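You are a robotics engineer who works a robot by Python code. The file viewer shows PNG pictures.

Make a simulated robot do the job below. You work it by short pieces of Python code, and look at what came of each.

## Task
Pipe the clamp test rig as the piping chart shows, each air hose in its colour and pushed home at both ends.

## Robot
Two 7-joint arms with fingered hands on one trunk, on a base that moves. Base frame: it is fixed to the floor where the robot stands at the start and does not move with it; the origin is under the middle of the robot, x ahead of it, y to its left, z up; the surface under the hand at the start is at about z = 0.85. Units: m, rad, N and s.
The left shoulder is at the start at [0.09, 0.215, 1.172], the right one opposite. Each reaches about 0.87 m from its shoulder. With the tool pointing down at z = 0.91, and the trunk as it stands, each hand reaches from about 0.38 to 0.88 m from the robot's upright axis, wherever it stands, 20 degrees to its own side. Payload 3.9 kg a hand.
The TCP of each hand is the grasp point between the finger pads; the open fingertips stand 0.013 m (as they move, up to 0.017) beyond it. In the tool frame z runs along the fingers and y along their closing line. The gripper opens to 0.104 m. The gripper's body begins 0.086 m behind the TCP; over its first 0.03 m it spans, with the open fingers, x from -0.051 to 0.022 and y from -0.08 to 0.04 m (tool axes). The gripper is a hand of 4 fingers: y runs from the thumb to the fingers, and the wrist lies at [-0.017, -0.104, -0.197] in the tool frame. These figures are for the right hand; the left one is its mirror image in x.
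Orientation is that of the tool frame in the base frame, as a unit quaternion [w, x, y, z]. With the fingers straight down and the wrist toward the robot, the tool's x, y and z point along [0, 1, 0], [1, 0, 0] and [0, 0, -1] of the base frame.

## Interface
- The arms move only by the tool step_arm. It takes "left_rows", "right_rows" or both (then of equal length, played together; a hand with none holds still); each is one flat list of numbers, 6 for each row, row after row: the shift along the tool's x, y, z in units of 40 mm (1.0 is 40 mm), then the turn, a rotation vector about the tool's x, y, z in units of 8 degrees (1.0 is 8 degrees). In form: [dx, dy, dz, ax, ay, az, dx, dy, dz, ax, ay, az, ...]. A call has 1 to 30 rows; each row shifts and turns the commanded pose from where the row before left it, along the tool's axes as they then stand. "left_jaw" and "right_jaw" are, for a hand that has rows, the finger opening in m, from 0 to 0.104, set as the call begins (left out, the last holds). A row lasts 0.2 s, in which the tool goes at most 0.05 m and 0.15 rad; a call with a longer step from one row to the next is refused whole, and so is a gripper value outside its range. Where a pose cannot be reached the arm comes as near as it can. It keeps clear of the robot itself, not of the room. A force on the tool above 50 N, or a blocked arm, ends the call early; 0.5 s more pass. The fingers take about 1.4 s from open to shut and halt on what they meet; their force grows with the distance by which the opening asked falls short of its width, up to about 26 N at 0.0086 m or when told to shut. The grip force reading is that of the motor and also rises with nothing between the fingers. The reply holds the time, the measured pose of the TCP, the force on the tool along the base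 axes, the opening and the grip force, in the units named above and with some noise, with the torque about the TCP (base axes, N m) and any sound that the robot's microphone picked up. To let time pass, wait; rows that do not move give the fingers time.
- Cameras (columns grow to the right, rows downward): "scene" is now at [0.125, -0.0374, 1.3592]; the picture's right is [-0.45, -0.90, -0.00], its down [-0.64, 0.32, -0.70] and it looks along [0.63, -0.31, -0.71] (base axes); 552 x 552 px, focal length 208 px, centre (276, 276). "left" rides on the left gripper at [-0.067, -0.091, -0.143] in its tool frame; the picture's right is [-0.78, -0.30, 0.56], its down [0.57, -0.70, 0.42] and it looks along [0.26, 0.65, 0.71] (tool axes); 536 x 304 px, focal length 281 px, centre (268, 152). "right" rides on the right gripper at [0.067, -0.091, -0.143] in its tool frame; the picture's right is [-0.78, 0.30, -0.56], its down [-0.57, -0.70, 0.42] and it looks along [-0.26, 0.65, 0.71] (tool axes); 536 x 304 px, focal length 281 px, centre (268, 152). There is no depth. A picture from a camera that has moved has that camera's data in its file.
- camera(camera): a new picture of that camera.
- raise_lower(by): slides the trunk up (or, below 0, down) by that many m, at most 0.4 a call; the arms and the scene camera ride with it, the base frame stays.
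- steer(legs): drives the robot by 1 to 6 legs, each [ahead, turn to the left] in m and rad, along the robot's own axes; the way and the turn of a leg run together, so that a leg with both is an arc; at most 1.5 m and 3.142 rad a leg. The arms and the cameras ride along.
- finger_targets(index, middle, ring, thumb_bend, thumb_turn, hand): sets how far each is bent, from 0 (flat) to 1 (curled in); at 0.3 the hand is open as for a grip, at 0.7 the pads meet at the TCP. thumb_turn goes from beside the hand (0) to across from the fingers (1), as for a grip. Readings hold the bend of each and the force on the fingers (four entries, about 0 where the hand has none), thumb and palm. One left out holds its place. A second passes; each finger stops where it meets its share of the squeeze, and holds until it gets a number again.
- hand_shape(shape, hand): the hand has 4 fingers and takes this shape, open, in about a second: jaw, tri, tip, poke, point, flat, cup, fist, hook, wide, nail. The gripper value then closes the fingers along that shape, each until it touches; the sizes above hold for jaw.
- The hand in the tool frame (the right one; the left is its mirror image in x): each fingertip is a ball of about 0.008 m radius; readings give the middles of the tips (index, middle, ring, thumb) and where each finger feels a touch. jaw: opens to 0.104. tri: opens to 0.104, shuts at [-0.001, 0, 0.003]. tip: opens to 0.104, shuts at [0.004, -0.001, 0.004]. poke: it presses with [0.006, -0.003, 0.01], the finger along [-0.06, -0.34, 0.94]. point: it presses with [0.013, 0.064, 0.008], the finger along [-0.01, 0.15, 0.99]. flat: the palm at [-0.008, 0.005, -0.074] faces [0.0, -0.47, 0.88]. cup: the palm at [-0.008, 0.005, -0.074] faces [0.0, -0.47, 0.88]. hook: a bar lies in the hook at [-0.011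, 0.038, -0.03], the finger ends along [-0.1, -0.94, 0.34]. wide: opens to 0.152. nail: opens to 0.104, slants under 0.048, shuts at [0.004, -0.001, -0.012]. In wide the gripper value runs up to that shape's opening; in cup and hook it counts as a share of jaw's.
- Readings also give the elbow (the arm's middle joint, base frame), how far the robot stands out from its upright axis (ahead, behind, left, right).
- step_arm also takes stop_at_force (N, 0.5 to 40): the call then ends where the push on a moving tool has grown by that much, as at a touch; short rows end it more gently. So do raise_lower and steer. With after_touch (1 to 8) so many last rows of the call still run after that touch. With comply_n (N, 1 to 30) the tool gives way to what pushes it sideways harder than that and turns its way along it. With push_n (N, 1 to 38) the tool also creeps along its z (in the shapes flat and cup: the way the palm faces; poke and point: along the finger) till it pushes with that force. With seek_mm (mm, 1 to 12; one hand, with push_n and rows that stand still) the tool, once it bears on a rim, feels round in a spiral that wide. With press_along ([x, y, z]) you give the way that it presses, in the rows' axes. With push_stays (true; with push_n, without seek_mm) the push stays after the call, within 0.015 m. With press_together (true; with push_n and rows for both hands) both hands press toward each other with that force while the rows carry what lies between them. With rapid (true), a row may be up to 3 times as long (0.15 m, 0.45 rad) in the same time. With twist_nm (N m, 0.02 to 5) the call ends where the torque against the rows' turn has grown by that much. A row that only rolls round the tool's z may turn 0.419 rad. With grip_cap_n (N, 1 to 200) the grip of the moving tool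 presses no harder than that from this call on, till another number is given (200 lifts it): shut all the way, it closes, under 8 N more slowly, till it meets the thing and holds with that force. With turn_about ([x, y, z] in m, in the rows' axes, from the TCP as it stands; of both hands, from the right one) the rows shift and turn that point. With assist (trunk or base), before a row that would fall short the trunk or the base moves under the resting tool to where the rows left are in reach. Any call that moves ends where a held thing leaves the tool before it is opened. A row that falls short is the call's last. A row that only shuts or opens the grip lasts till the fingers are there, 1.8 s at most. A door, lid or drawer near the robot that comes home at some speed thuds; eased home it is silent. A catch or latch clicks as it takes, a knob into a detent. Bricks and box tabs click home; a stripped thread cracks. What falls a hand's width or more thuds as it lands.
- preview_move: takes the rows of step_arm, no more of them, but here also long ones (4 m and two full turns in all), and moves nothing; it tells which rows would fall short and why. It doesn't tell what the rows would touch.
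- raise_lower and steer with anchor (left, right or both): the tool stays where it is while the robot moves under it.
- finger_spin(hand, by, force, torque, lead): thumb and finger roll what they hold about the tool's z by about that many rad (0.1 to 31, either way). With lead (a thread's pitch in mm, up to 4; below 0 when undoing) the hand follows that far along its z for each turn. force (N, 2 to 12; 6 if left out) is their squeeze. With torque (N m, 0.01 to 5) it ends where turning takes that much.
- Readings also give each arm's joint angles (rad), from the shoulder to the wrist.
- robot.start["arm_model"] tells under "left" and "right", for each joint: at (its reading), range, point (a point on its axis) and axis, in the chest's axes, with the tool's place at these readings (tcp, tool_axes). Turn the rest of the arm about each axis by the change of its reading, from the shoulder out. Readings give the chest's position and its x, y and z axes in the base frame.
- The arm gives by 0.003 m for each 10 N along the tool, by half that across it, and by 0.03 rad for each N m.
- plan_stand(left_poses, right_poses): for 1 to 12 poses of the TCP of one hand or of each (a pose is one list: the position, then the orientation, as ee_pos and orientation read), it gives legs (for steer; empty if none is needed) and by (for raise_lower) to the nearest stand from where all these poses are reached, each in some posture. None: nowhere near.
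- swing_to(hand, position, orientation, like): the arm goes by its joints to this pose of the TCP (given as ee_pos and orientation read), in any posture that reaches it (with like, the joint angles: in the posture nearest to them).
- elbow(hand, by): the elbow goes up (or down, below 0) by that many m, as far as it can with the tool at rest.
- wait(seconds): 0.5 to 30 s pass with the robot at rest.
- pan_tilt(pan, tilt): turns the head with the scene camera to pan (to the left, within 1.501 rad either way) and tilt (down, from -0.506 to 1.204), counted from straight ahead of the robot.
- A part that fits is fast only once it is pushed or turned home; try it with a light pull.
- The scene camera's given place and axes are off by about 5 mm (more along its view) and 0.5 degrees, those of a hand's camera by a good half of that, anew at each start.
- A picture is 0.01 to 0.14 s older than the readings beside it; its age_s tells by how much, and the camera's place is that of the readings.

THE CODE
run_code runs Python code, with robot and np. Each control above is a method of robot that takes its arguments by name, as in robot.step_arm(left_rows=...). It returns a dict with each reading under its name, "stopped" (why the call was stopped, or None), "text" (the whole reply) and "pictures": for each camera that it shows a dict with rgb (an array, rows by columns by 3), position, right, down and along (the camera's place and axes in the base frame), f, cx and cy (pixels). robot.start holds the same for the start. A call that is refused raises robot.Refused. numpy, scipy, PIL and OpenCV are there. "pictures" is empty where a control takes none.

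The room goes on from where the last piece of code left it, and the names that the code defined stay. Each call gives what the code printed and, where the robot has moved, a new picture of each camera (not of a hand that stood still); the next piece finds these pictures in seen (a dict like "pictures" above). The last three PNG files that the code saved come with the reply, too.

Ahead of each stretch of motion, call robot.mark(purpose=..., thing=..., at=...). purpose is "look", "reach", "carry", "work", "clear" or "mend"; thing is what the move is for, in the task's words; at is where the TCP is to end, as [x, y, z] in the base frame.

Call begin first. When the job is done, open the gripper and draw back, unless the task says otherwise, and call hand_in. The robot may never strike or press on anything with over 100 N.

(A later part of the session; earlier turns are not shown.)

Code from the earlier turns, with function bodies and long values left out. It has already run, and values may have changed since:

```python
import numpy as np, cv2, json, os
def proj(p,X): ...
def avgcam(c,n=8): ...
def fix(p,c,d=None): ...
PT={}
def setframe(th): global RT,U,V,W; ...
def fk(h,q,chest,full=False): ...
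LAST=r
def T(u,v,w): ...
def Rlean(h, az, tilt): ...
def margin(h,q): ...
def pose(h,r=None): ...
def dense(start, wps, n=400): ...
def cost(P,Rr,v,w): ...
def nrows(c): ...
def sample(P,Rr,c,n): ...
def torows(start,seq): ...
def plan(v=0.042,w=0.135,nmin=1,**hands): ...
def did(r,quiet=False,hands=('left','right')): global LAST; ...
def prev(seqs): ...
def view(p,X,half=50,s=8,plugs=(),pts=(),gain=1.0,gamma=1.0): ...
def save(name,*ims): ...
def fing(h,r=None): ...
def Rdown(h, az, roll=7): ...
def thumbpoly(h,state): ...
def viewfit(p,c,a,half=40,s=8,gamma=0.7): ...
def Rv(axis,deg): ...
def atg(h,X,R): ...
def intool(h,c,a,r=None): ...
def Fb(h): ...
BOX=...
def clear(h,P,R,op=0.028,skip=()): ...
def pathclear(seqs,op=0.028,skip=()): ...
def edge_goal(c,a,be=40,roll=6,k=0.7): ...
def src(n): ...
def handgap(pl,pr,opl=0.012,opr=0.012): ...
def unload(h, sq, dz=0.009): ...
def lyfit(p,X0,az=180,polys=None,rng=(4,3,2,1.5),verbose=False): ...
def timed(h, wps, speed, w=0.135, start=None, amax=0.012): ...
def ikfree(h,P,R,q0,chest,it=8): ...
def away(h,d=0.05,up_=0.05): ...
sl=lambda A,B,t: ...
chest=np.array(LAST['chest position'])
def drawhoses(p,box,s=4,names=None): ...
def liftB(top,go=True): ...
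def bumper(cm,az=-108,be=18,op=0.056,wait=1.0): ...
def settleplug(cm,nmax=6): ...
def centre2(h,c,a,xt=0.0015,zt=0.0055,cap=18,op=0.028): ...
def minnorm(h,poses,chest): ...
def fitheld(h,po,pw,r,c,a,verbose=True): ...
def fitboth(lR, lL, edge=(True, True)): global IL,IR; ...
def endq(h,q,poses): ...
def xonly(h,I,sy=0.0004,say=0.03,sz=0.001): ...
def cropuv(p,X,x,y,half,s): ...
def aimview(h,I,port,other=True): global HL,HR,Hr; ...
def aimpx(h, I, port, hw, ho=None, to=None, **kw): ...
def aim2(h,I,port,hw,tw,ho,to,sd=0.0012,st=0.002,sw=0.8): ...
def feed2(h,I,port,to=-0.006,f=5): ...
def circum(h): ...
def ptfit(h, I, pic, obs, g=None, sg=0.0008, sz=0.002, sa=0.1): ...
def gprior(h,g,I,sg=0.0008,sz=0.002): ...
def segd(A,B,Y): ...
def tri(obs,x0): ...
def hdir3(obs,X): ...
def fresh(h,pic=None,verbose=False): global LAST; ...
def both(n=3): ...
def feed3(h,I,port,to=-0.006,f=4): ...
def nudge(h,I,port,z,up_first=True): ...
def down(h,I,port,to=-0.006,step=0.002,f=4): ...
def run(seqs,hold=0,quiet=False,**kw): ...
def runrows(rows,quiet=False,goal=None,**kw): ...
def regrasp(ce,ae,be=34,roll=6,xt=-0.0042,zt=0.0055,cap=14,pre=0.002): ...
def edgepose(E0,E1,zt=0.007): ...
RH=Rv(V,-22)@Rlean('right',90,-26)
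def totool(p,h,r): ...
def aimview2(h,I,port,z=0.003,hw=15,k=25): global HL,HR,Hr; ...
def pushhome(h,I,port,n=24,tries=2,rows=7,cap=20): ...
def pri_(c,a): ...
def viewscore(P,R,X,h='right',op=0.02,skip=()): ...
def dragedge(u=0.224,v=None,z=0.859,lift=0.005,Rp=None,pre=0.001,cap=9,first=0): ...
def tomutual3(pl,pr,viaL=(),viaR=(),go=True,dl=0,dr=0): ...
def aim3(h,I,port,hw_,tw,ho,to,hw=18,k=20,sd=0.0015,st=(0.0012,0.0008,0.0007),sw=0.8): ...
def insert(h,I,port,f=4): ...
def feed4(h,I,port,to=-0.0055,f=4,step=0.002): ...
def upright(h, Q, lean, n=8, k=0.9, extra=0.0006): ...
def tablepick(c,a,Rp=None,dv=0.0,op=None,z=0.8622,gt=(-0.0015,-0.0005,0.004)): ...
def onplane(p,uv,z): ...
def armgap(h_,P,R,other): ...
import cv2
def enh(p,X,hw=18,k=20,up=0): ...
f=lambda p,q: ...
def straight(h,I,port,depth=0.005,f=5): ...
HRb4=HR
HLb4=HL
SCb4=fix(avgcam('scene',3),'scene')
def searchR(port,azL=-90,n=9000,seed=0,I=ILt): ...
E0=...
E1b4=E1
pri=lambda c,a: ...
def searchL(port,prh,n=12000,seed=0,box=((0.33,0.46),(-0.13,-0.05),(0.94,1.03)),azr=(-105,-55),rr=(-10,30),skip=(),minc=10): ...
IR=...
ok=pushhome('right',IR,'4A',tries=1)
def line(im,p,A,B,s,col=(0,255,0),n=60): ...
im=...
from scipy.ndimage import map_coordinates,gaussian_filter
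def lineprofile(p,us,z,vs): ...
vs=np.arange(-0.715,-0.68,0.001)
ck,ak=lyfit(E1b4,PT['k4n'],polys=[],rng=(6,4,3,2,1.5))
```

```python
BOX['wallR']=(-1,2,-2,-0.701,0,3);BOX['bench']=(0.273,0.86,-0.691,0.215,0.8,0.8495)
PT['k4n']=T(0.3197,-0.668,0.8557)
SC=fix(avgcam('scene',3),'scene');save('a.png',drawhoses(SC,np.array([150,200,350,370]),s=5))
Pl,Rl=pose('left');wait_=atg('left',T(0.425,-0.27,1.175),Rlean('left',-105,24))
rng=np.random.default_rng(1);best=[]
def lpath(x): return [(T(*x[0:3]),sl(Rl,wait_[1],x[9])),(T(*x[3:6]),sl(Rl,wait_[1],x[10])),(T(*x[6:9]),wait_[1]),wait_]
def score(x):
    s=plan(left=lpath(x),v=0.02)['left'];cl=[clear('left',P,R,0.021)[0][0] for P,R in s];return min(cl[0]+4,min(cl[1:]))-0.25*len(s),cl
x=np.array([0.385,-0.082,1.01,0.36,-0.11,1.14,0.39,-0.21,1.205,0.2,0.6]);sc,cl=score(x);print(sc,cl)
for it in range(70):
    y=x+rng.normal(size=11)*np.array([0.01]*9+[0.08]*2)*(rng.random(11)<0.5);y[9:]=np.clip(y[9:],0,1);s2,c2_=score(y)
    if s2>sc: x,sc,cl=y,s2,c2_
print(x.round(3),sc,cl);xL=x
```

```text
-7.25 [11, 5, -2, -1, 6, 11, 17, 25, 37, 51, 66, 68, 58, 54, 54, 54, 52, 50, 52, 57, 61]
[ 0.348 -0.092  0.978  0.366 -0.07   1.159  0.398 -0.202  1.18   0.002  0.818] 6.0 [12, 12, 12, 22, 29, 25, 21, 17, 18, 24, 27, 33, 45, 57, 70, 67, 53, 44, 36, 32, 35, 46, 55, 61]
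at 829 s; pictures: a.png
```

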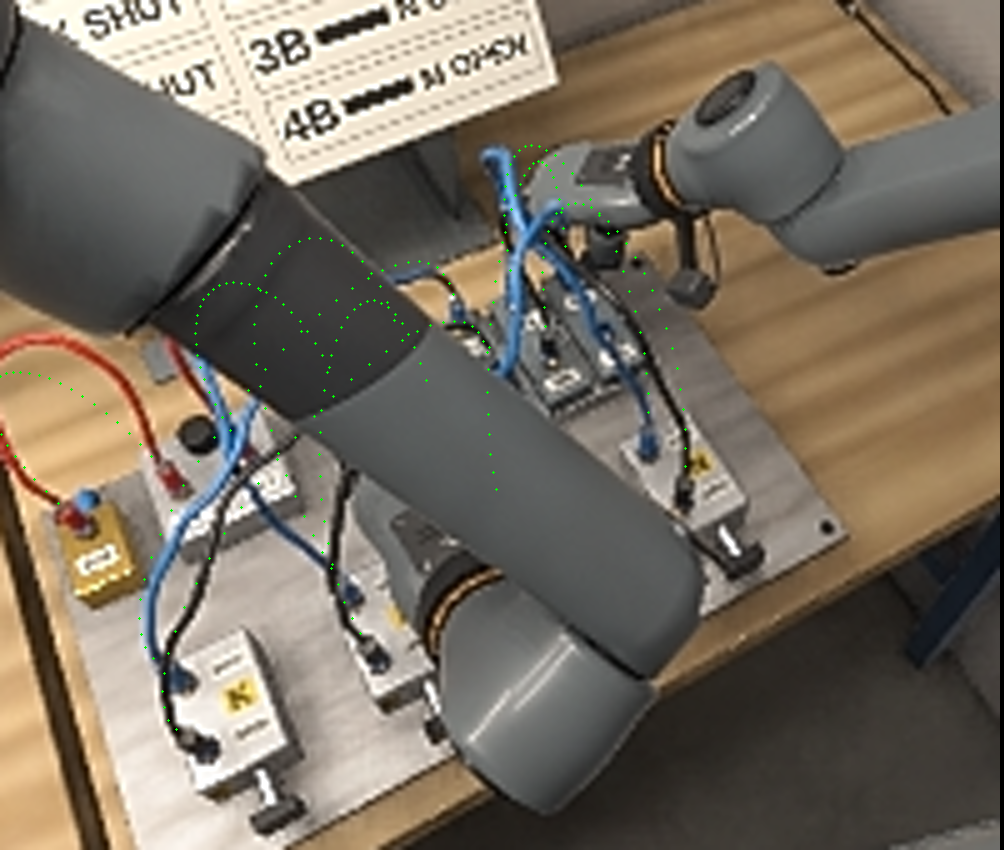

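```python
THING='black air hose'
Rp=Rdown('right',-102,0);R0=pose('right')[1];print((Rp.T@RT).round(2))
hov=(T(0.3252,-0.614,0.895),Rp)
mL=(T(0.349,-0.093,1.03),sl(Rl,wait_[1],0.15));mR=(T(0.56,-0.35,0.985),sl(R0,Rp,0.18))
wL1=[(T(0.356,-0.091,0.977),Rl),mL];wR1=away('right',0.055,0.04)+[mR]
sq1=plan(left=wL1,right=wR1)
pathclear({'left':sq1['left']},0.021);pathclear({'right':sq1['right']},0.025,skip=('4A','4A-MS'))
rows1={'left':torows(pose('left'),[pose('left')]+sq1['left']),'right':unload('right',sq1['right'],0.008)}
r=robot.preview_move(**{h+'_rows':[float(v) for v in x] for h,x in rows1.items()});print(len(rows1['left'])//6,r['text'].split('\n')[0])
wL2=[(T(0.352,-0.095,1.15),sl(Rl,wait_[1],0.75)),(T(0.395,-0.20,1.205),wait_[1]),wait_]
wR2=[(T(0.43,-0.52,0.99),sl(R0,Rp,0.65)),(T(0.335,-0.60,0.945),Rp),hov]
ds={h:dense(m,w) for h,m,w in(('left',mL,wL2),('right',mR,wR2))};cs={h:cost(*d,0.042,0.135) for h,d in ds.items()};n=max(nrows(c[-1]) for c in cs.values());sq2={h:sample(*ds[h],cs[h],n) for h in ds}
pathclear({'left':sq2['left']},0.021);pathclear({'right':sq2['right']},0.104);print(n,min(handgap(a,b,0.021,0.104) for a,b in zip(sq2['left'],sq2['right'])))
for h in sq1:
    q,m=endq(h,np.array(LAST[h+'_joint angles']),sq1[h]+sq2[h]);print(h,q.round(2),round(m,2))
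r=robot.preview_move(**{h+'_rows':torows(pose(h),(sq1[h]+sq2[h]))[:180] for h in sq1});print(r['text'].split('\n')[0])
```

```text
[[ 0.98 -0.21  0.  ]
 [-0.21 -0.98  0.  ]
 [ 0.    0.   -1.  ]]
 clearance left [((12, '1B-LO', 'palm'), 0), ((12, '4A-MS', 'index'), 2), ((13, '1B-LO', 'palm'), 1)]
 clearance right [((13, '3A-NS', 'index'), 0), ((25, 'chart', 'middle'), 2), ((33, '3A-NS', 'camera'), 1)]
8 every row is in reach
 clearance left [((32, '1B-LO', 'ring'), 1), ((32, '1B-LO', 'ring'), 2), ((34, '1B-LO', 'ring'), 0)]
 clearance right [((16, 'wallR', 'index'), 17), ((20, 'wallR', 'index'), 16), ((28, 'wallR', 'index'), 15)]
18 (186, 'index', 'camera')
left [ 2.05  0.65 -1.76  1.81 -1.91  0.82 -1.13] 0.05
right [ 1.19  1.35 -2.09  1.73  0.87 -1.07  2.6 ] 0.4
every row is in reach
at 829 s; pictures: scene
```

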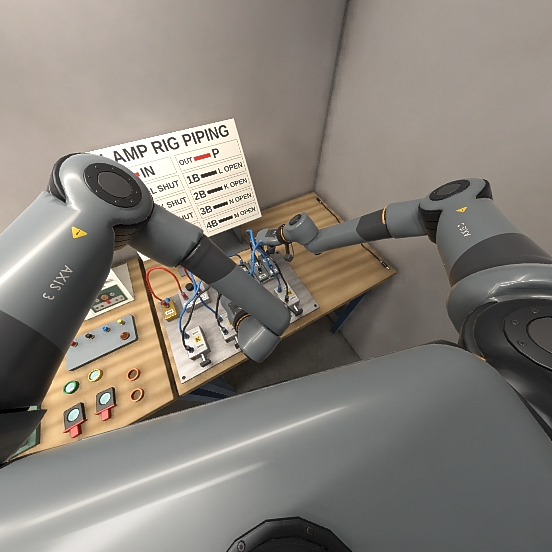

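```python
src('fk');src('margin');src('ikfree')
q=np.array(LAST['right_joint angles']);print(np.array(LAST['right_elbow'])@RT)
for i,(P,R) in enumerate(sq1['right']+sq2['right']):
    q,e=ikfree('right',P,R,q,chest,12)
    if i%4==1:
        p,Rt,pts,axs=fk('right',q,chest,True);print(i,(pts[3]@RT).round(3),(pts[5]@RT).round(3),q.round(2))
q=np.array(LAST['left_joint angles'])
for i,(P,R) in enumerate(sq1['left']+sq2['left']):
    q,e=ikfree('left',P,R,q,chest,12)
    if i%3==1: print(i,q.round(2),round(margin('left',q),2))
```

```text
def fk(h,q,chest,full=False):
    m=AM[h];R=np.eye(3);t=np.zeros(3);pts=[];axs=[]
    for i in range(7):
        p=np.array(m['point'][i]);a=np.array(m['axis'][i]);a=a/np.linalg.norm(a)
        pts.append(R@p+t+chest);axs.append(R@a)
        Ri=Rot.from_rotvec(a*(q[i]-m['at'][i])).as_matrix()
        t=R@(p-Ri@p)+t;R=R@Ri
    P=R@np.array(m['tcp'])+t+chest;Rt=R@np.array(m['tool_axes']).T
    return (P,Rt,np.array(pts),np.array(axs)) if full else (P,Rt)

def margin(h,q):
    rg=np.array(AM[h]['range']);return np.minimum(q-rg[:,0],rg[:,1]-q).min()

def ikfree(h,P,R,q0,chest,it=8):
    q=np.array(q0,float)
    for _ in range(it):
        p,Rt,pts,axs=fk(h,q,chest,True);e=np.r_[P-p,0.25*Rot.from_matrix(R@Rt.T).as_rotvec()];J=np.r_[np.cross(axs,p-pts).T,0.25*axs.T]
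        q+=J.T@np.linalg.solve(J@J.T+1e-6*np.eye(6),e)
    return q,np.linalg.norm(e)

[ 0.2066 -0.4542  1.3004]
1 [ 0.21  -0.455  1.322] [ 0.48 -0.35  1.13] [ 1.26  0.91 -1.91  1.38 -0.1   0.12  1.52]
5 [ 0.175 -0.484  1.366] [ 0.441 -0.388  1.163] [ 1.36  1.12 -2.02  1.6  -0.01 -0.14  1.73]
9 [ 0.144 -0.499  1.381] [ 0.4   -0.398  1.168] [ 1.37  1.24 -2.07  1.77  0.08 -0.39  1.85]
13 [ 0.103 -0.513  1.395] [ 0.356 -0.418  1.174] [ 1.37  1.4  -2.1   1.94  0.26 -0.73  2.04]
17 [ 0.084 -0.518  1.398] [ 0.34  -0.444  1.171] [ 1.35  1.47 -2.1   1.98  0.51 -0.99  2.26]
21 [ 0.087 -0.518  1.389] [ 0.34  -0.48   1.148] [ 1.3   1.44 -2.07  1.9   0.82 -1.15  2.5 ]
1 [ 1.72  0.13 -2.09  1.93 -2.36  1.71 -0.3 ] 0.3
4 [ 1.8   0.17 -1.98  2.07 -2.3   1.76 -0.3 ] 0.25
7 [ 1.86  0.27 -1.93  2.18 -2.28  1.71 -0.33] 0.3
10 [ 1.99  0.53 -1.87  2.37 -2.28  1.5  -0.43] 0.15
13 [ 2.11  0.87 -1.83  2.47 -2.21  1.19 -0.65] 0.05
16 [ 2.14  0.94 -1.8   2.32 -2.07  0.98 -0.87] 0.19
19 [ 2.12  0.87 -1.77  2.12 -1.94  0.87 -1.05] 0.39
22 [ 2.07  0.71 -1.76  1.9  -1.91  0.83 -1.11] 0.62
at 829 s; pictures: none, as the robot has not moved
```

```python
robot.mark(purpose="clear",thing='blue air hose',at=[float(x) for x in mR[0]])
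r=runrows(rows1,goal={'right':mR,'left':mL},left_jaw=0.021,right_jaw=0.025)
if not r['stopped']:
    wL2=[(T(0.362,-0.087,1.155),sl(Rl,wait_[1],0.75)),(T(0.40,-0.20,1.205),wait_[1]),wait_]
    sq2=plan(left=wL2,right=wR2);pathclear({'left':sq2['left']},0.021);pathclear({'right':sq2['right']},0.104)
    r=prev(sq2)
    if 'every row' in r['text']:
        robot.mark(purpose="reach",thing=THING,at=[float(x) for x in hov[0]])
        run(sq2,right_jaw=0.104);fing('right')
        HL,HR,Hr=both(3);SC=fix(avgcam('scene',2),'scene')
        cb,ab=lyfit(HR,PT['k4n'],polys=[],rng=(6,4,3,2,1.5));print((cb@RT).round(4),(ab@RT).round(3))
        P,R=pose('right');tips=[P+R@np.array(t) for t in LAST['right_fingertips']];print([(t@RT).round(4) for t in tips])
        save('a.png',drawhoses(SC,np.array([130,190,350,380])),viewfit(HR,cb,ab,40,7))
```

```text
t 831.6 stopped None
  left pinch [ 0.3546 -0.0979  1.0248] F [0.0, -1.2, 0.3] open 0.0227 grip 0.1 q [1.841, 0.213, -1.946, 2.133, -2.281, 1.726, -0.307]
  right pinch [ 0.559  -0.3463  0.9792] F [0.3, -0.7, -0.1] open 0.0252 grip 0.0 q [1.36, 1.136, -2.035, 1.634, 0.033, -0.178, 1.723]
  > left joints allow a turn about the tool's z of: [1.047, -5.061]
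  > right joints allow a turn about the tool's z of: [2.618, -1.92]
  err right [ 0.4 -0.1 -3.3] mm 0.81 deg
  err left [ 3.5  0.3 -1. ] mm 0.13 deg
 clearance left [((26, '1B-LO', 'ring'), 2), ((28, '1B-LO', 'ring'), 1), ((28, '1B-LO', 'ring'), 3)]
 clearance right [((16, 'wallR', 'index'), 17), ((20, 'wallR', 'index'), 16), ((28, 'wallR', 'index'), 15)]
18 rows: every row is in reach
left fingertips at the last pose, as now bent (base frame): [[0.5, -0.158, 1.179], [0.5, -0.141, 1.171], [0.475, -0.1, 1.216], [0.462, -0.15, 1.178]]
right fingertips at the last pose, as now bent (base frame): [[0.485, -0.527, 0.892], [0.465, -0.529, 0.892], [0.445, -0.502, 0.95], [0.474, -0.486, 0.893]]
t 835.7 stopped None
  left pinch [ 0.4246 -0.2748  1.1792] F [0.0, 0.1, 0.6] open 0.0227 grip 0.1 q [2.054, 0.648, -1.754, 1.822, -1.899, 0.824, -1.126]
  right pinch [ 0.3297 -0.6144  0.892 ] F [-0.8, -0.3, -0.2] open 0.0958 grip 0.0 q [1.164, 1.374, -2.058, 1.751, 0.845, -1.077, 2.594]
  > left joints allow a turn about the tool's z of: [3.142, -6.283]
  > right joints allow a turn about the tool's z of: [1.745, -1.222]
  err left [0.2 0.6 0.2] mm 0.24 deg
  err right [-0.2 -0.6  1.6] mm 0.2 deg
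   right_bend [0.33, 0.3, 0.95, 0.35, 0.98]
   right_finger forces [0.0, 0.0, 0.0, 0.0, 0.1, 0.0]
   right_fingertips [[0.012, 0.0549, 0.0041], [-0.0107, 0.0595, 0.0042], [-0.0298, -0.0063, -0.054], [0.0005, -0.06, 0.0007]]
   right_touch None
   right_wrist_torque [0.02, -0.02, 0.02]
[ 0.3197 -0.6689  0.8556] [-1.    -0.009 -0.019]
[array([ 0.3255, -0.6706,  0.8928]), array([ 0.3023, -0.6704,  0.8926]), array([ 0.2971, -0.602 ,  0.9507]), array([ 0.3379, -0.5558,  0.896 ])]
at 836 s; pictures: scene, right, left, a.png
```

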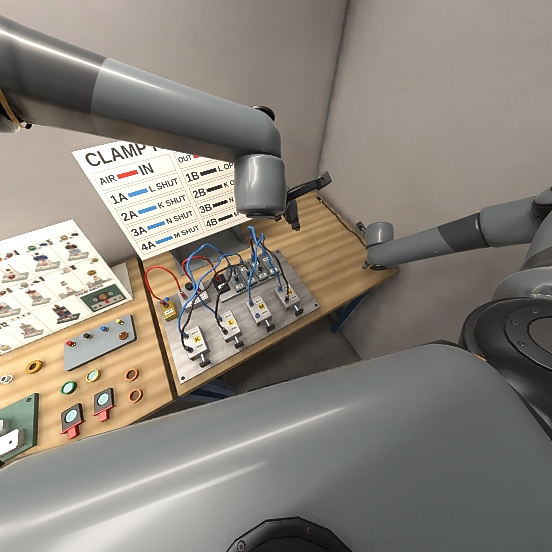

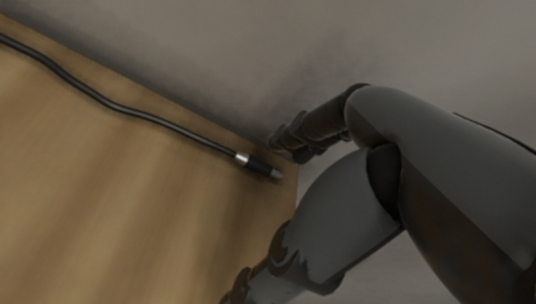

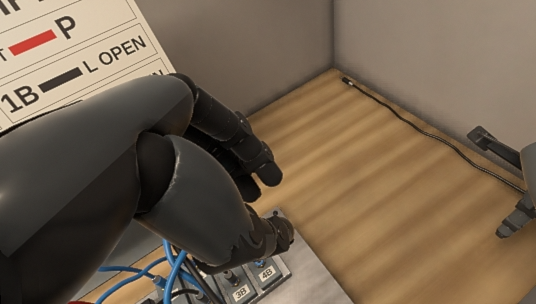

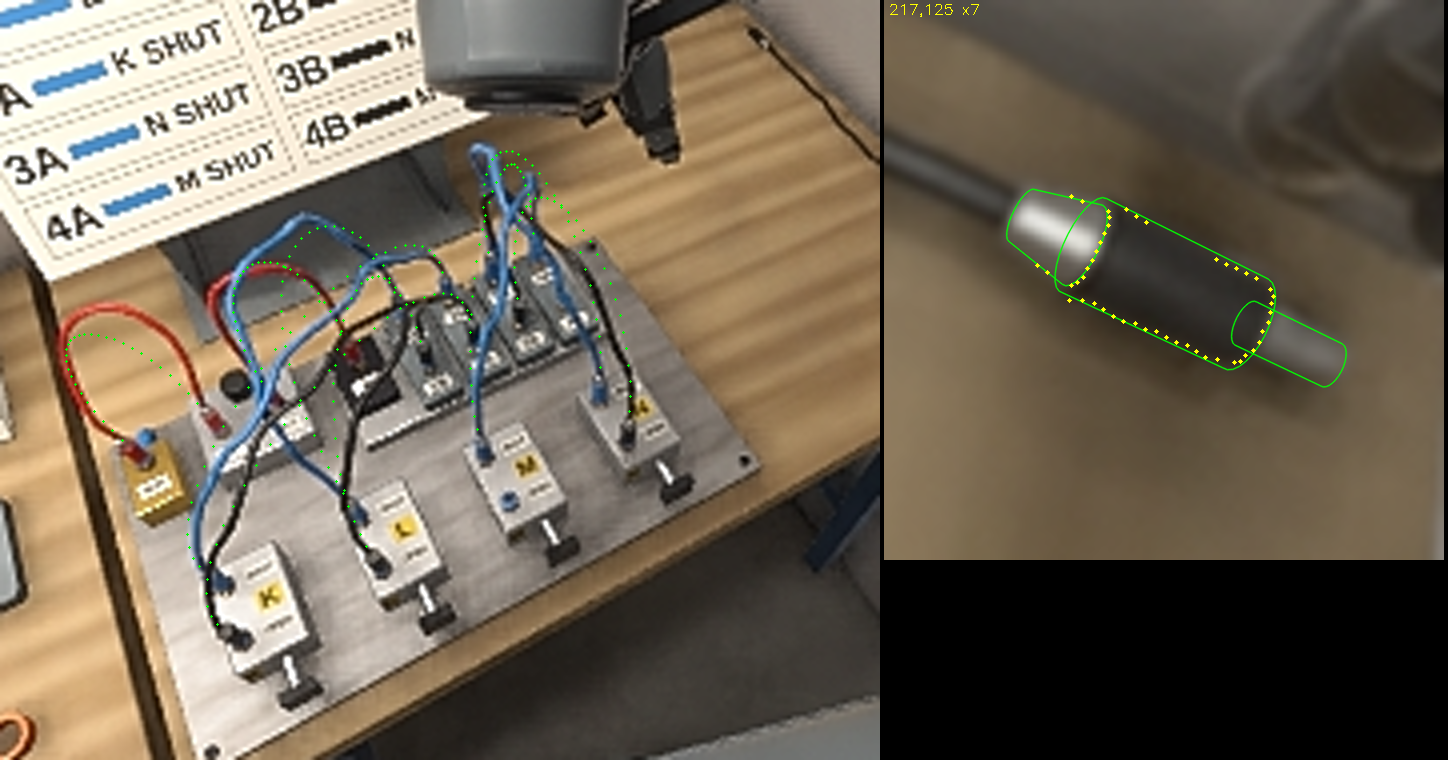

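```python
Rp2=Rv(U,1.2)@Rdown('right',-107,0)
tips=np.array(LAST['right_fingertips']);print(((tips@Rp2.T)@RT).round(4))
if (tips[3]@Rp2.T)[2]>(tips[3]@Rdown('right',-107,0).T)[2]: Rp2=Rv(U,-1.2)@Rdown('right',-107,0)
o=(tips@Rp2.T)@RT;print(o.round(4))
cbb=cb@RT;g=T(0.3025-o[1,0],cbb[1]-0.0152-o[0,1],0.8615);print((g@RT).round(4),'knuckle v',((g+Rp2@np.array([-0.011,0.075,-0.03]))@RT)[1].round(4))
sq=plan(right=[(g+0.017*W,Rp2),(g,Rp2)],v=0.007,w=0.04)
r=prev(sq)
if 'every row' in r['text']:
    robot.mark(purpose="reach",thing=THING,at=[float(x) for x in g])
    r=run(sq,stop_at_force=4);fing('right')
    HR=fix(avgcam('right',3),'right');fresh('right',HR)
    c2,a2=lyfit(HR,cb,polys=[],rng=(4,3,2,1.5));print((c2@RT).round(4),(a2@RT).round(3))
    P,R=pose('right');print([((P+R@np.array(t))@RT).round(4) for t in LAST['right_fingertips']])
    save('a.png',view(HR,c2,55,7,gamma=0.5),viewfit(HR,c2,a2,40,7))
```

```text
[[-0.0046 -0.0559 -0.0053]
 [-0.0276 -0.0537 -0.0053]
 [-0.0267  0.0136  0.0543]
 [ 0.018   0.0572  0.0005]]
[[-0.0046 -0.0561 -0.0029]
 [-0.0276 -0.0538 -0.0031]
 [-0.0267  0.0159  0.0537]
 [ 0.018   0.0572 -0.0019]]
[ 0.3301 -0.628   0.8615] knuckle v -0.6959
8 rows: every row is in reach
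right fingertips at the last pose, as now bent (base frame): [[0.494, -0.575, 0.858], [0.471, -0.578, 0.858], [0.454, -0.51, 0.915], [0.485, -0.459, 0.859]]
t 840.6 stopped stopped in row 8 (right hand): the force on the tool changed by as much as was asked; the commanded pose now lies on the row's line, as far along as the tool got
  right pinch [ 0.3342 -0.6279  0.8576] F [0.4, 0.3, -0.3] open 0.0958 grip 0.1 q [1.134, 1.243, -2.086, 1.585, 0.929, -1.047, 2.648]
  > right joints allow a turn about the tool's z of: [1.396, -1.222]
  > stopped in row 8 (right hand): the force on the tool changed by as much as was asked; the commanded pose now lies on the row's line, as far along as the tool got
  err right [1.  0.8 0. ] mm 0.27 deg
   right_bend [0.33, 0.3, 0.95, 0.35, 0.98]
   right_finger forces [0.1, 0.0, 0.1, 0.0, 0.0, 0.0]
   right_fingertips [[0.012, 0.0549, 0.0041], [-0.0113, 0.0598, 0.0038], [-0.0298, -0.0063, -0.054], [0.0005, -0.06, 0.0007]]
   right_touch None
   right_wrist_torque [0.01, 0.0, 0.0]
[ 0.321  -0.6684  0.8557] [-0.999 -0.04  -0.004]
[array([ 0.3268, -0.6834,  0.8583]), array([ 0.303 , -0.6814,  0.8586]), array([ 0.3044, -0.6117,  0.9151]), array([ 0.3489, -0.5701,  0.8597])]
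at 841 s; pictures: scene, right, a.png
```

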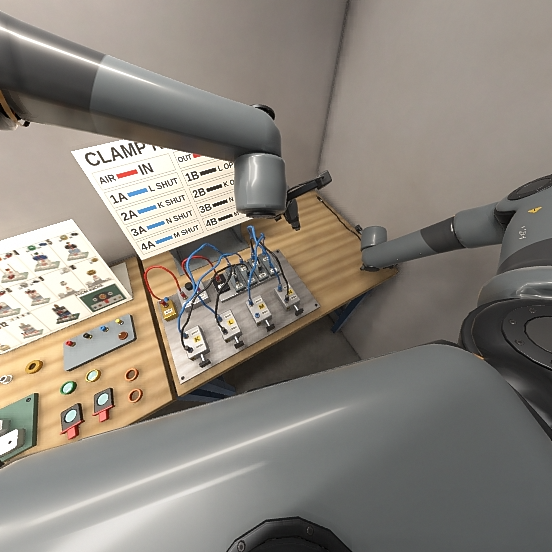

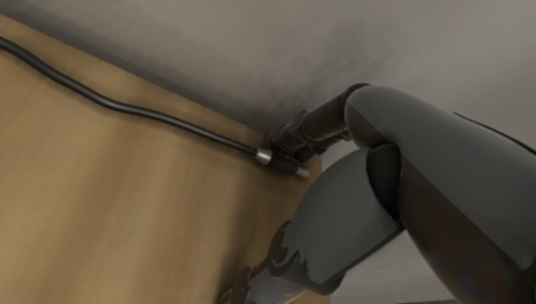

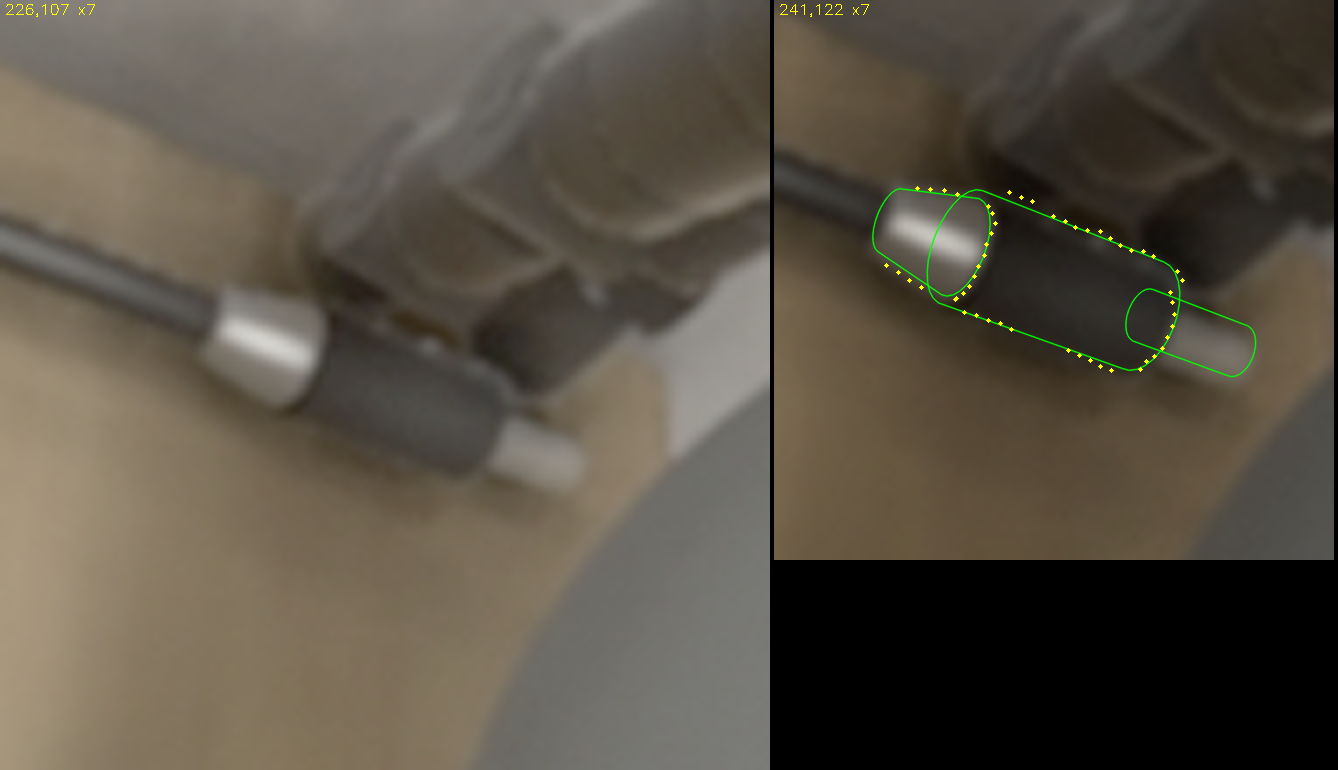

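```python
P,R=pose('right')
robot.mark(purpose="reach",thing=THING,at=[float(x) for x in P])
r=did(robot.step_arm(right_rows=[0.]*6*6,right_jaw=0.021,push_n=2,grip_cap_n=12,press_along=[float(x) for x in R.T@-W]),hands=('right',));fing('right')
HR=fix(avgcam('right',3),'right');fresh('right',HR);P,R=pose('right');print((P@RT).round(4))
g0=P+R@np.array([0.003,0.004,0]);
try:
    cb,ab=lyfit(HR,g0,az=168,polys=[thumbpoly('right','open')],rng=(8,6,4,3,2,1.5));print((cb@RT).round(4),(ab@RT).round(3),intool('right',cb,ab))
    save('a.png',view(HR,P,55,7,gamma=0.5),viewfit(HR,cb,ab,40,7))
except Exception as e: print(e);save('a.png',view(HR,P,55,7,gamma=0.5))
```

```text
t 843.5 stopped None
  right pinch [ 0.3329 -0.6293  0.8595] F [0.7, -1.1, 2.3] open 0.0212 grip 0.0 q [1.136, 1.25, -2.084, 1.592, 0.927, -1.045, 2.646]
  > right joints allow a turn about the tool's z of: [1.396, -1.222]
   right_bend [0.62, 0.62, 0.95, 0.61, 1.0]
   right_finger forces [0.0, 0.0, 0.0, 0.0, 1.9, 0.1]
   right_fingertips [[0.0083, 0.0182, 0.0033], [-0.0107, 0.0178, 0.0044], [-0.0298, -0.0063, -0.054], [0.0006, -0.0199, 0.0034]]
   right_touch [None, None, None, [0.0041, -0.0243, 0.0133]]
   right_wrist_torque [0.03, 0.01, 0.03]
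[ 0.3299 -0.6267  0.8633]
[ 0.334  -0.6318  0.8557] [-0.892  0.451 -0.001] (array([0.0054, 0.0036, 0.0076]), array([-0.9848, -0.1735, -0.0053]))
at 844 s; pictures: scene, right, a.png
```

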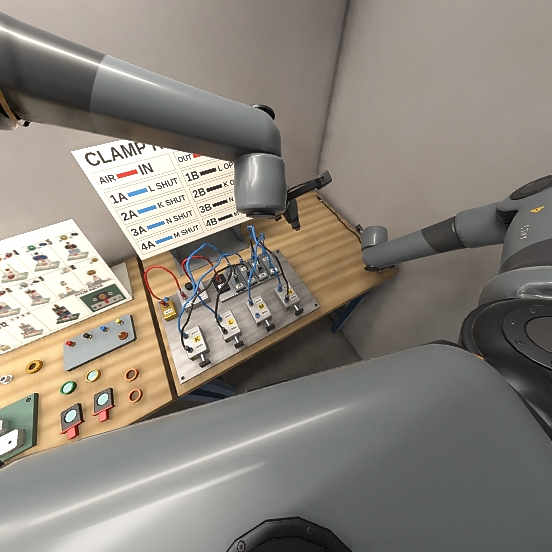

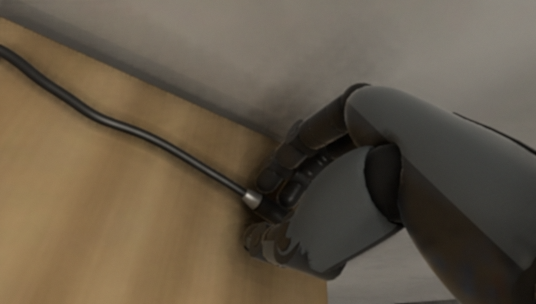

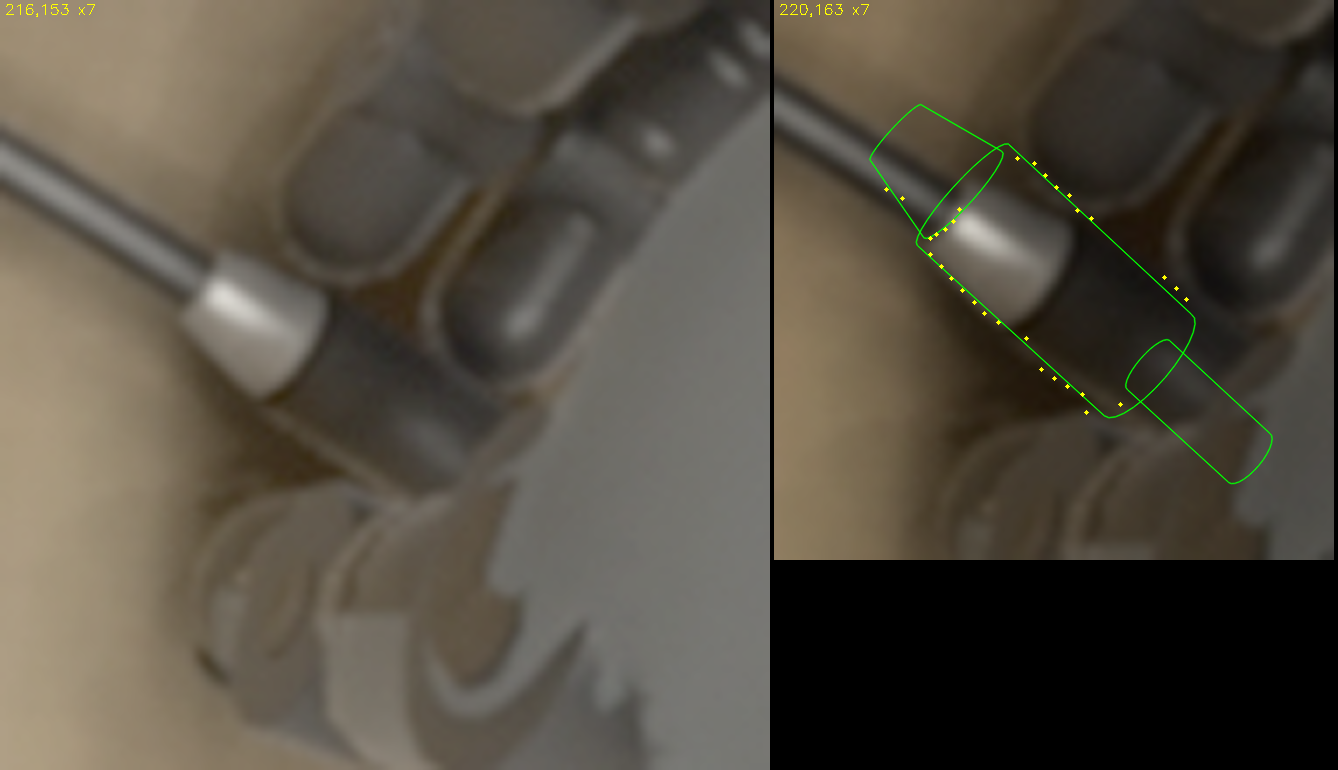

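```python
g0=P+R@np.array([-0.0035,0.002,0])
cb,ab=lyfit(HR,g0,az=162,polys=[thumbpoly('right','open')],rng=(4,3,2,1.5));print((cb@RT).round(4),(ab@RT).round(3),intool('right',cb,ab))
save('a.png',viewfit(HR,cb,ab,40,7))
```

```text
[ 0.325  -0.6291  0.8557] [-0.973  0.23  -0.007] (array([-0.004 ,  0.0037,  0.0076]), array([-0.9981,  0.0614,  0.0032]))
at 844 s; pictures: a.png
```

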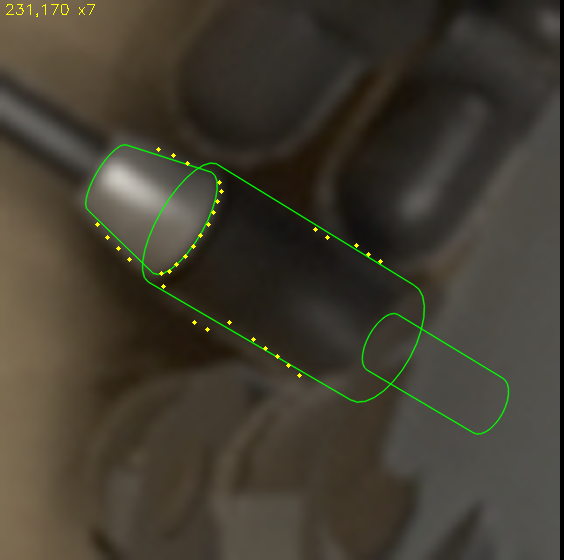

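```python
P,R=pose('right');Rn=Rdown('right',-106,0);g=P+R@np.array([-0.003,0.0008,0]);g[2]=P[2]
rows=torows((P,R),[(g,Rn)])+[0.]*6*3
robot.mark(purpose="reach",thing=THING,at=[float(x) for x in g])
r=did(robot.step_arm(right_rows=[float(x) for x in rows],right_jaw=0.0,push_n=3,grip_cap_n=9,press_along=[float(x) for x in R.T@-W]),hands=('right',));fing('right');fresh('right')
z=pose('right')[0][2];print(z)
q=fix(avgcam('right',2),'right');save('a.png',view(q,pose('right')[0],45,7,gamma=0.5))
# look ahead: drag, edge regrasp and lift
Rp=Rdown('right',-93,0);qq=np.array(LAST['right_joint angles'])
for vv in(-0.60,-0.58,-0.56):
    gg=(T(0.224,vv,0.8595),Rp);s=plan(right=[(T(0.255,vv-0.005,0.868),Rp),gg],v=0.028)['right']
    cE,aE=T(0.2227,vv,0.8426),T(-0.968,0.05,-0.253);gE=edge_goal(cE,aE/np.linalg.norm(aE),be=34,roll=6)
    d=dense(gg,[gE]);c_=cost(*d,0.02,0.125);s2=sample(*d,c_,nrows(c_[-1]))
    r=robot.preview_move(right_rows=torows(pose('right'),s+s2));print(vv,r['text'].split('\n')[0][:120],endq('right',qq,s+s2),clear('right',*gE,0.03))
```

```text
t 844.8 stopped None
  right pinch [ 0.3308 -0.6283  0.8606] F [1.1, 0.3, 2.3] open 0.0057 grip 9.0 q [1.133, 1.262, -2.084, 1.6, 0.92, -1.037, 2.639]
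  > right joints allow a turn about the tool's z of: [1.571, -1.222]
   right_bend [0.68, 0.69, 0.98, 0.65, 1.0]
   right_finger forces [5.9, 3.4, 0.1, 0.0, 9.5, 0.0]
   right_fingertips [[0.0071, 0.0093, 0.0055], [-0.0107, 0.0087, 0.0045], [-0.0302, -0.0064, -0.0575], [-0.0002, -0.0154, 0.003]]
   right_touch [[0.0074, 0.0039, 0.006], [-0.0114, 0.0024, 0.0056], None, [0.0, -0.0088, 0.0046]]
   right_wrist_torque [-0.01, -0.03, -0.07]
0.8642912819389665
-0.6 every row is in reach (array([ 1.1544,  1.0694, -2.2061,  1.4658,  1.2768, -1.2516,  1.8908]), np.float64(0.23377841689120737)) [(10, 'bench', 'index'), (51, 'wallR', 'middle'), (169, 'plate', 'camera')]
-0.58 every row is in reach (array([ 1.1617,  1.0694, -2.1976,  1.5221,  1.2652, -1.2805,  1.9398]), np.float64(0.20252236843145344)) [(10, 'bench', 'index'), (71, 'wallR', 'middle'), (151, 'plate', 'camera')]
-0.56 every row is in reach (array([ 1.1676,  1.0653, -2.189 ,  1.5732,  1.2579, -1.3086,  1.9872]), np.float64(0.1707547989771312)) [(10, 'bench', 'index'), (91, 'wallR', 'middle'), (132, 'plate', 'camera')]
at 845 s; pictures: scene, right, a.png
```

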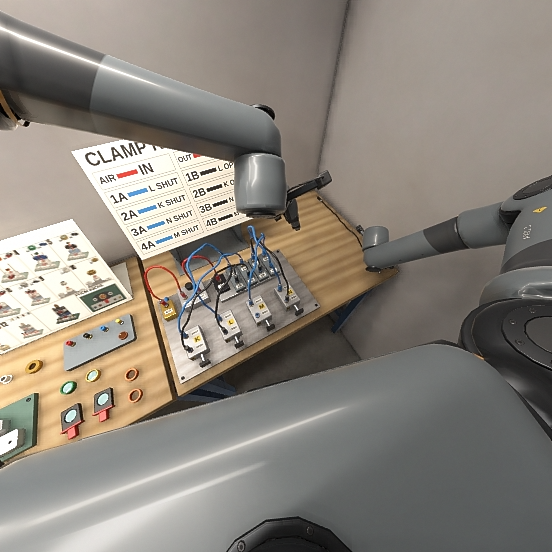

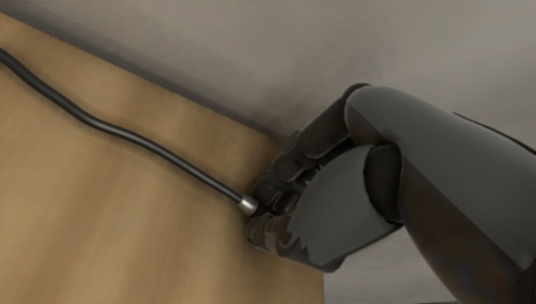

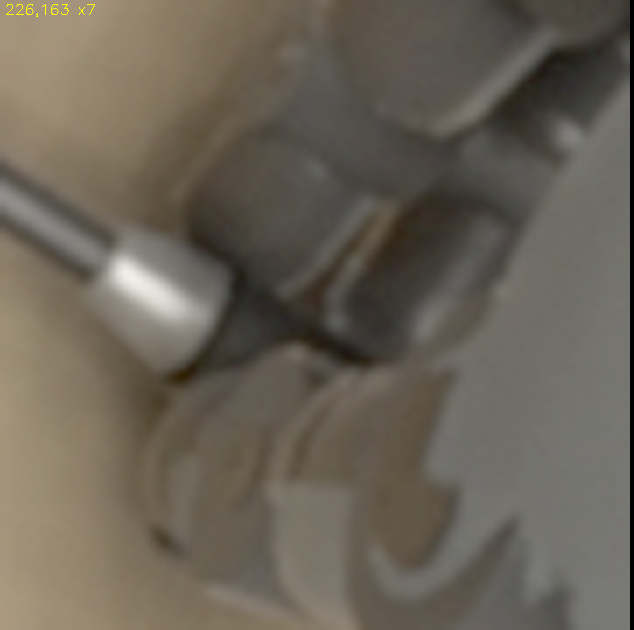

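```python
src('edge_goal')
E0,E1,ok=dragedge(v=-0.603,z=0.8595,lift=0.004,Rp=Rdown('right',-100,0))
ce,ae=edgepose(E0,E1,z-0.8557)
save('a.png',view(E0,ce,40,7,gamma=0.6),viewfit(E1,ce,ae,40,7))
```

```text
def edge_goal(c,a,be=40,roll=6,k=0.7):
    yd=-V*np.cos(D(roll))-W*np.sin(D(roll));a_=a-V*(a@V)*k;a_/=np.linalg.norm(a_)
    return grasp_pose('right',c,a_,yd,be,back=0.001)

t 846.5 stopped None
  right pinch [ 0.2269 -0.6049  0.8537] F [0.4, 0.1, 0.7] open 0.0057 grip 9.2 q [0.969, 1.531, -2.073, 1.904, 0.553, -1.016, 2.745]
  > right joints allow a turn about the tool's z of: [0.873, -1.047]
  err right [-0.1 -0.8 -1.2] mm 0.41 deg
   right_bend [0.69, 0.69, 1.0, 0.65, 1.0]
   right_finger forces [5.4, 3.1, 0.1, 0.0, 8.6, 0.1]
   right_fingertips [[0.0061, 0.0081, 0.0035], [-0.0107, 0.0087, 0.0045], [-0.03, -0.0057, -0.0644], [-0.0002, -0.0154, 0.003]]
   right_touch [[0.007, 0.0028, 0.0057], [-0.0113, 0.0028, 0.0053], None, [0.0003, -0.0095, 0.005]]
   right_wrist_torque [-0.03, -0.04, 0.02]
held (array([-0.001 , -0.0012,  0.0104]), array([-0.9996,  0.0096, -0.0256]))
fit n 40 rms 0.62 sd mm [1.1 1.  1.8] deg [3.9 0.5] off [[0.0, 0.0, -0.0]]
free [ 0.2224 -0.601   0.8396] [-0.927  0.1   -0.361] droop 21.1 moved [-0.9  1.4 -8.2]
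at 848 s; pictures: scene, right, a.png
```

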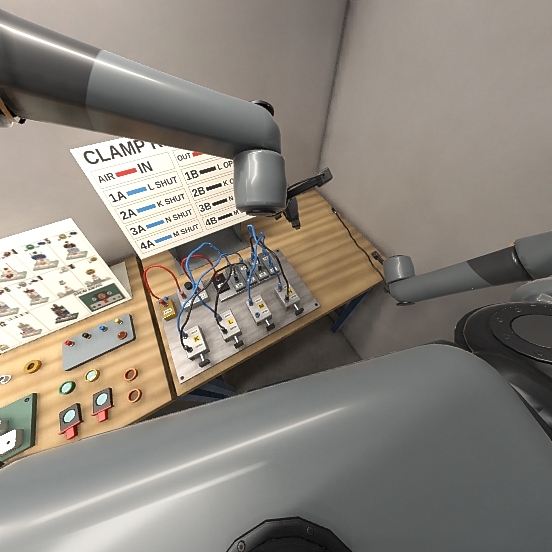

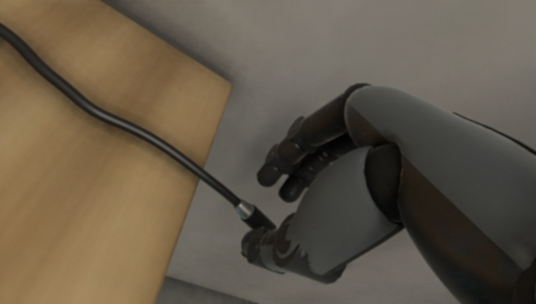

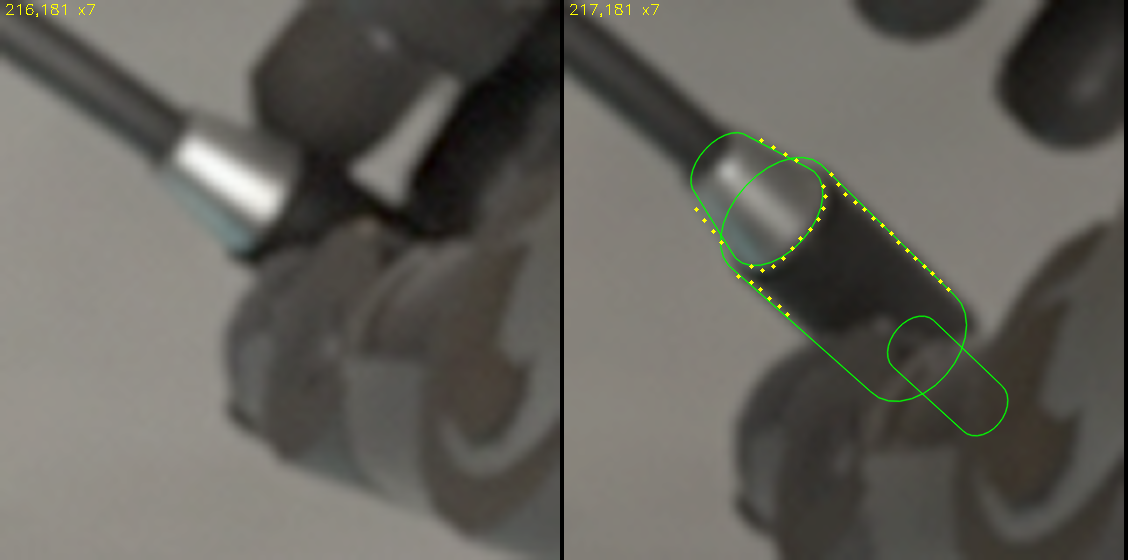

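```python
a_=ae@RT;a_[2]=-0.30;ae=a_@RT.T;ae/=np.linalg.norm(ae)
ok=regrasp(ce,ae,xt=-0.0002,zt=0.005,cap=18,pre=0.0005);print(ok)
```

```text
clearance right [((12, 'bench', 'index'), 7), ((15, 'bench', 'index'), 6), ((19, 'bench', 'index'), 5)]
fit n 80 rms 0.65 sd mm [0.7 0.6 0.7] deg [1.2 0.5] off [[-0.2, -0.0, -0.1], [0.1, 0.1, -0.2]]
in tool [-0.0012 -0.0026  0.0045] [-0.581 -0.157  0.799] x at pads [-0.0009 -0.0025  0.004 ] [-0.3  0.1 -1.6]
corr [-0.3 -1.  -0.5]
t 852.0 stopped None
  right pinch [ 0.2265 -0.6011  0.8377] F [-0.4, 0.2, -0.4] open 0.0026 grip 13.9 q [1.103, 1.197, -2.094, 1.576, 1.162, -1.274, 1.932]
  > right joints allow a turn about the tool's z of: [1.047, -2.443]
   right_bend [0.67, 0.69, 0.98, 0.68, 1.0]
   right_finger forces [6.5, 6.9, 0.0, 0.1, 13.6, 0.0]
   right_fingertips [[0.0077, 0.0099, 0.0055], [-0.0113, 0.0089, 0.0038], [-0.0307, -0.0078, -0.0578], [-0.0015, -0.0116, 0.003]]
   right_touch [[0.0048, 0.0058, 0.0022], [-0.0077, 0.005, 0.0084], None, [-0.0007, -0.0059, 0.0034]]
   right_wrist_torque [0.01, -0.03, -0.02]
True
at 852 s; pictures: scene, right, a.png
```

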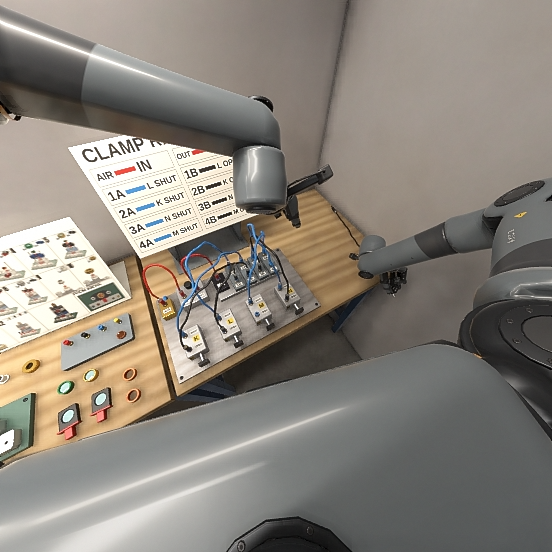

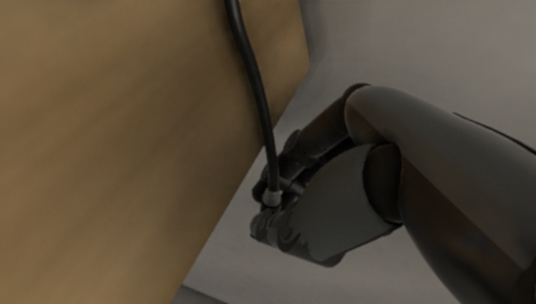

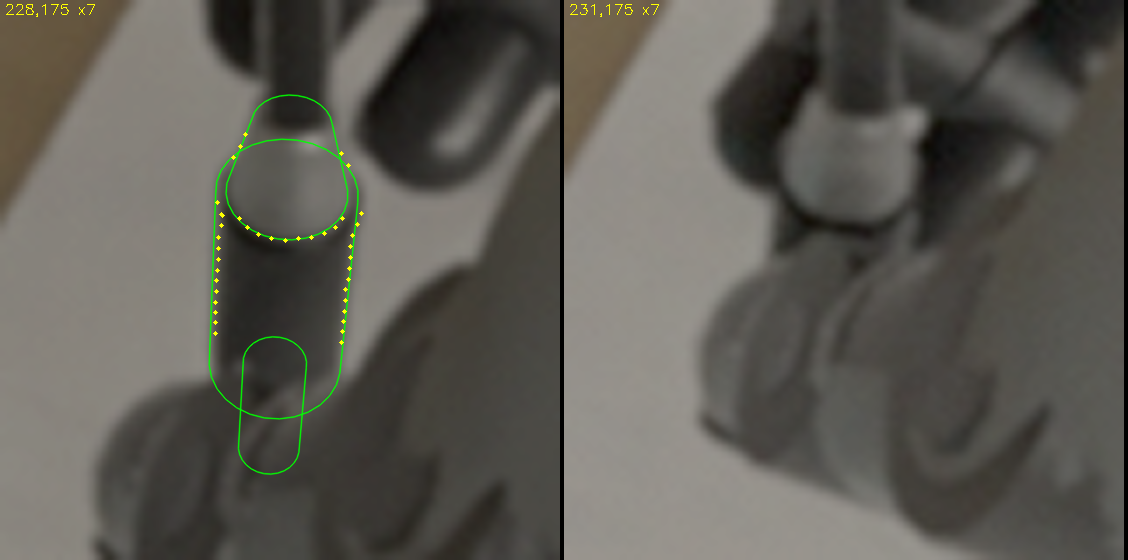

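```python
top=atg('right',T(0.485,-0.48,1.505),RH)
p0,R0=pose('right');b0=p0@RT;tb=top[0]@RT
w=[(T(b0[0],b0[1],0.90),R0),(T(0.29,-0.575,1.02),sl(R0,top[1],0.3)),(T(tb[0],tb[1],1.18),top[1]),top]
s=timed('right',w,lambda p:0.0115 if 1.23<p[2]<1.295 else 0.046,amax=0.018);sqL={'right':s}
g=min(handgap(pose('left'),b,0.03) for b in s);print(len(s),'gap',g);pathclear({'right':s[2:]},0.012)
r=robot.preview_move(right_rows=torows(pose('right'),s)[:180]);print(r['text'].split('\n')[0])
q=np.array(LAST['right_joint angles'])
for i,(P,R) in enumerate(s):
    q,e=ikfree('right',P,R,q,chest,12)
    if i%4==0 or i==len(s)-1:
        p,Rt,pts,axs=fk('right',q,chest,True);print(i,(pts[3]@RT).round(3),(pts[5]@RT).round(3),q.round(2),round(margin('right',q),2))
print(LAST['chest position'] if 'chest position' in LAST else [k for k in LAST if 'chest' in k],chest)
```

```text
29 gap (56, 'camera', 'camera')
 clearance right [((63, 'wallR', 'middle'), 0), ((73, 'wallR', 'middle'), 1), ((83, 'wallR', 'middle'), 2)]
every row is in reach
0 [ 0.132 -0.502  1.322] [ 0.333 -0.515  1.033] [ 1.1   1.18 -2.09  1.56  1.17 -1.28  1.92] 0.48
4 [ 0.069 -0.519  1.406] [ 0.321 -0.459  1.169] [ 1.38  1.52 -2.12  2.05  0.84 -1.4   1.84] 0.44
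8 [ 0.033 -0.518  1.43 ] [ 0.308 -0.406  1.246] [ 1.5   1.67 -2.1   2.26  0.47 -1.3   1.65] 0.25
12 [ 0.016 -0.516  1.439] [ 0.309 -0.396  1.293] [ 1.56  1.74 -2.05  2.28  0.17 -0.96  1.48] 0.24
16 [-0.003 -0.511  1.451] [ 0.319 -0.406  1.368] [ 1.7   1.81 -1.97  2.28  0.28 -0.76  1.25] 0.23
20 [-0.013 -0.508  1.456] [ 0.319 -0.406  1.413] [ 1.79  1.85 -1.93  2.3   0.48 -0.79  1.09] 0.21
24 [-0.016 -0.503  1.47 ] [ 0.319 -0.406  1.516] [ 1.99  1.86 -1.79  2.26  0.9  -0.92  0.79] 0.25
28 [ 0.008 -0.495  1.499] [ 0.319 -0.406  1.64 ] [ 2.18  1.74 -1.65  2.04  1.25 -1.1   0.53] 0.47
[0.0014, -0.0003, 1.3373] [-0.0044 -0.002   1.3496]
at 852 s; pictures: scene
```

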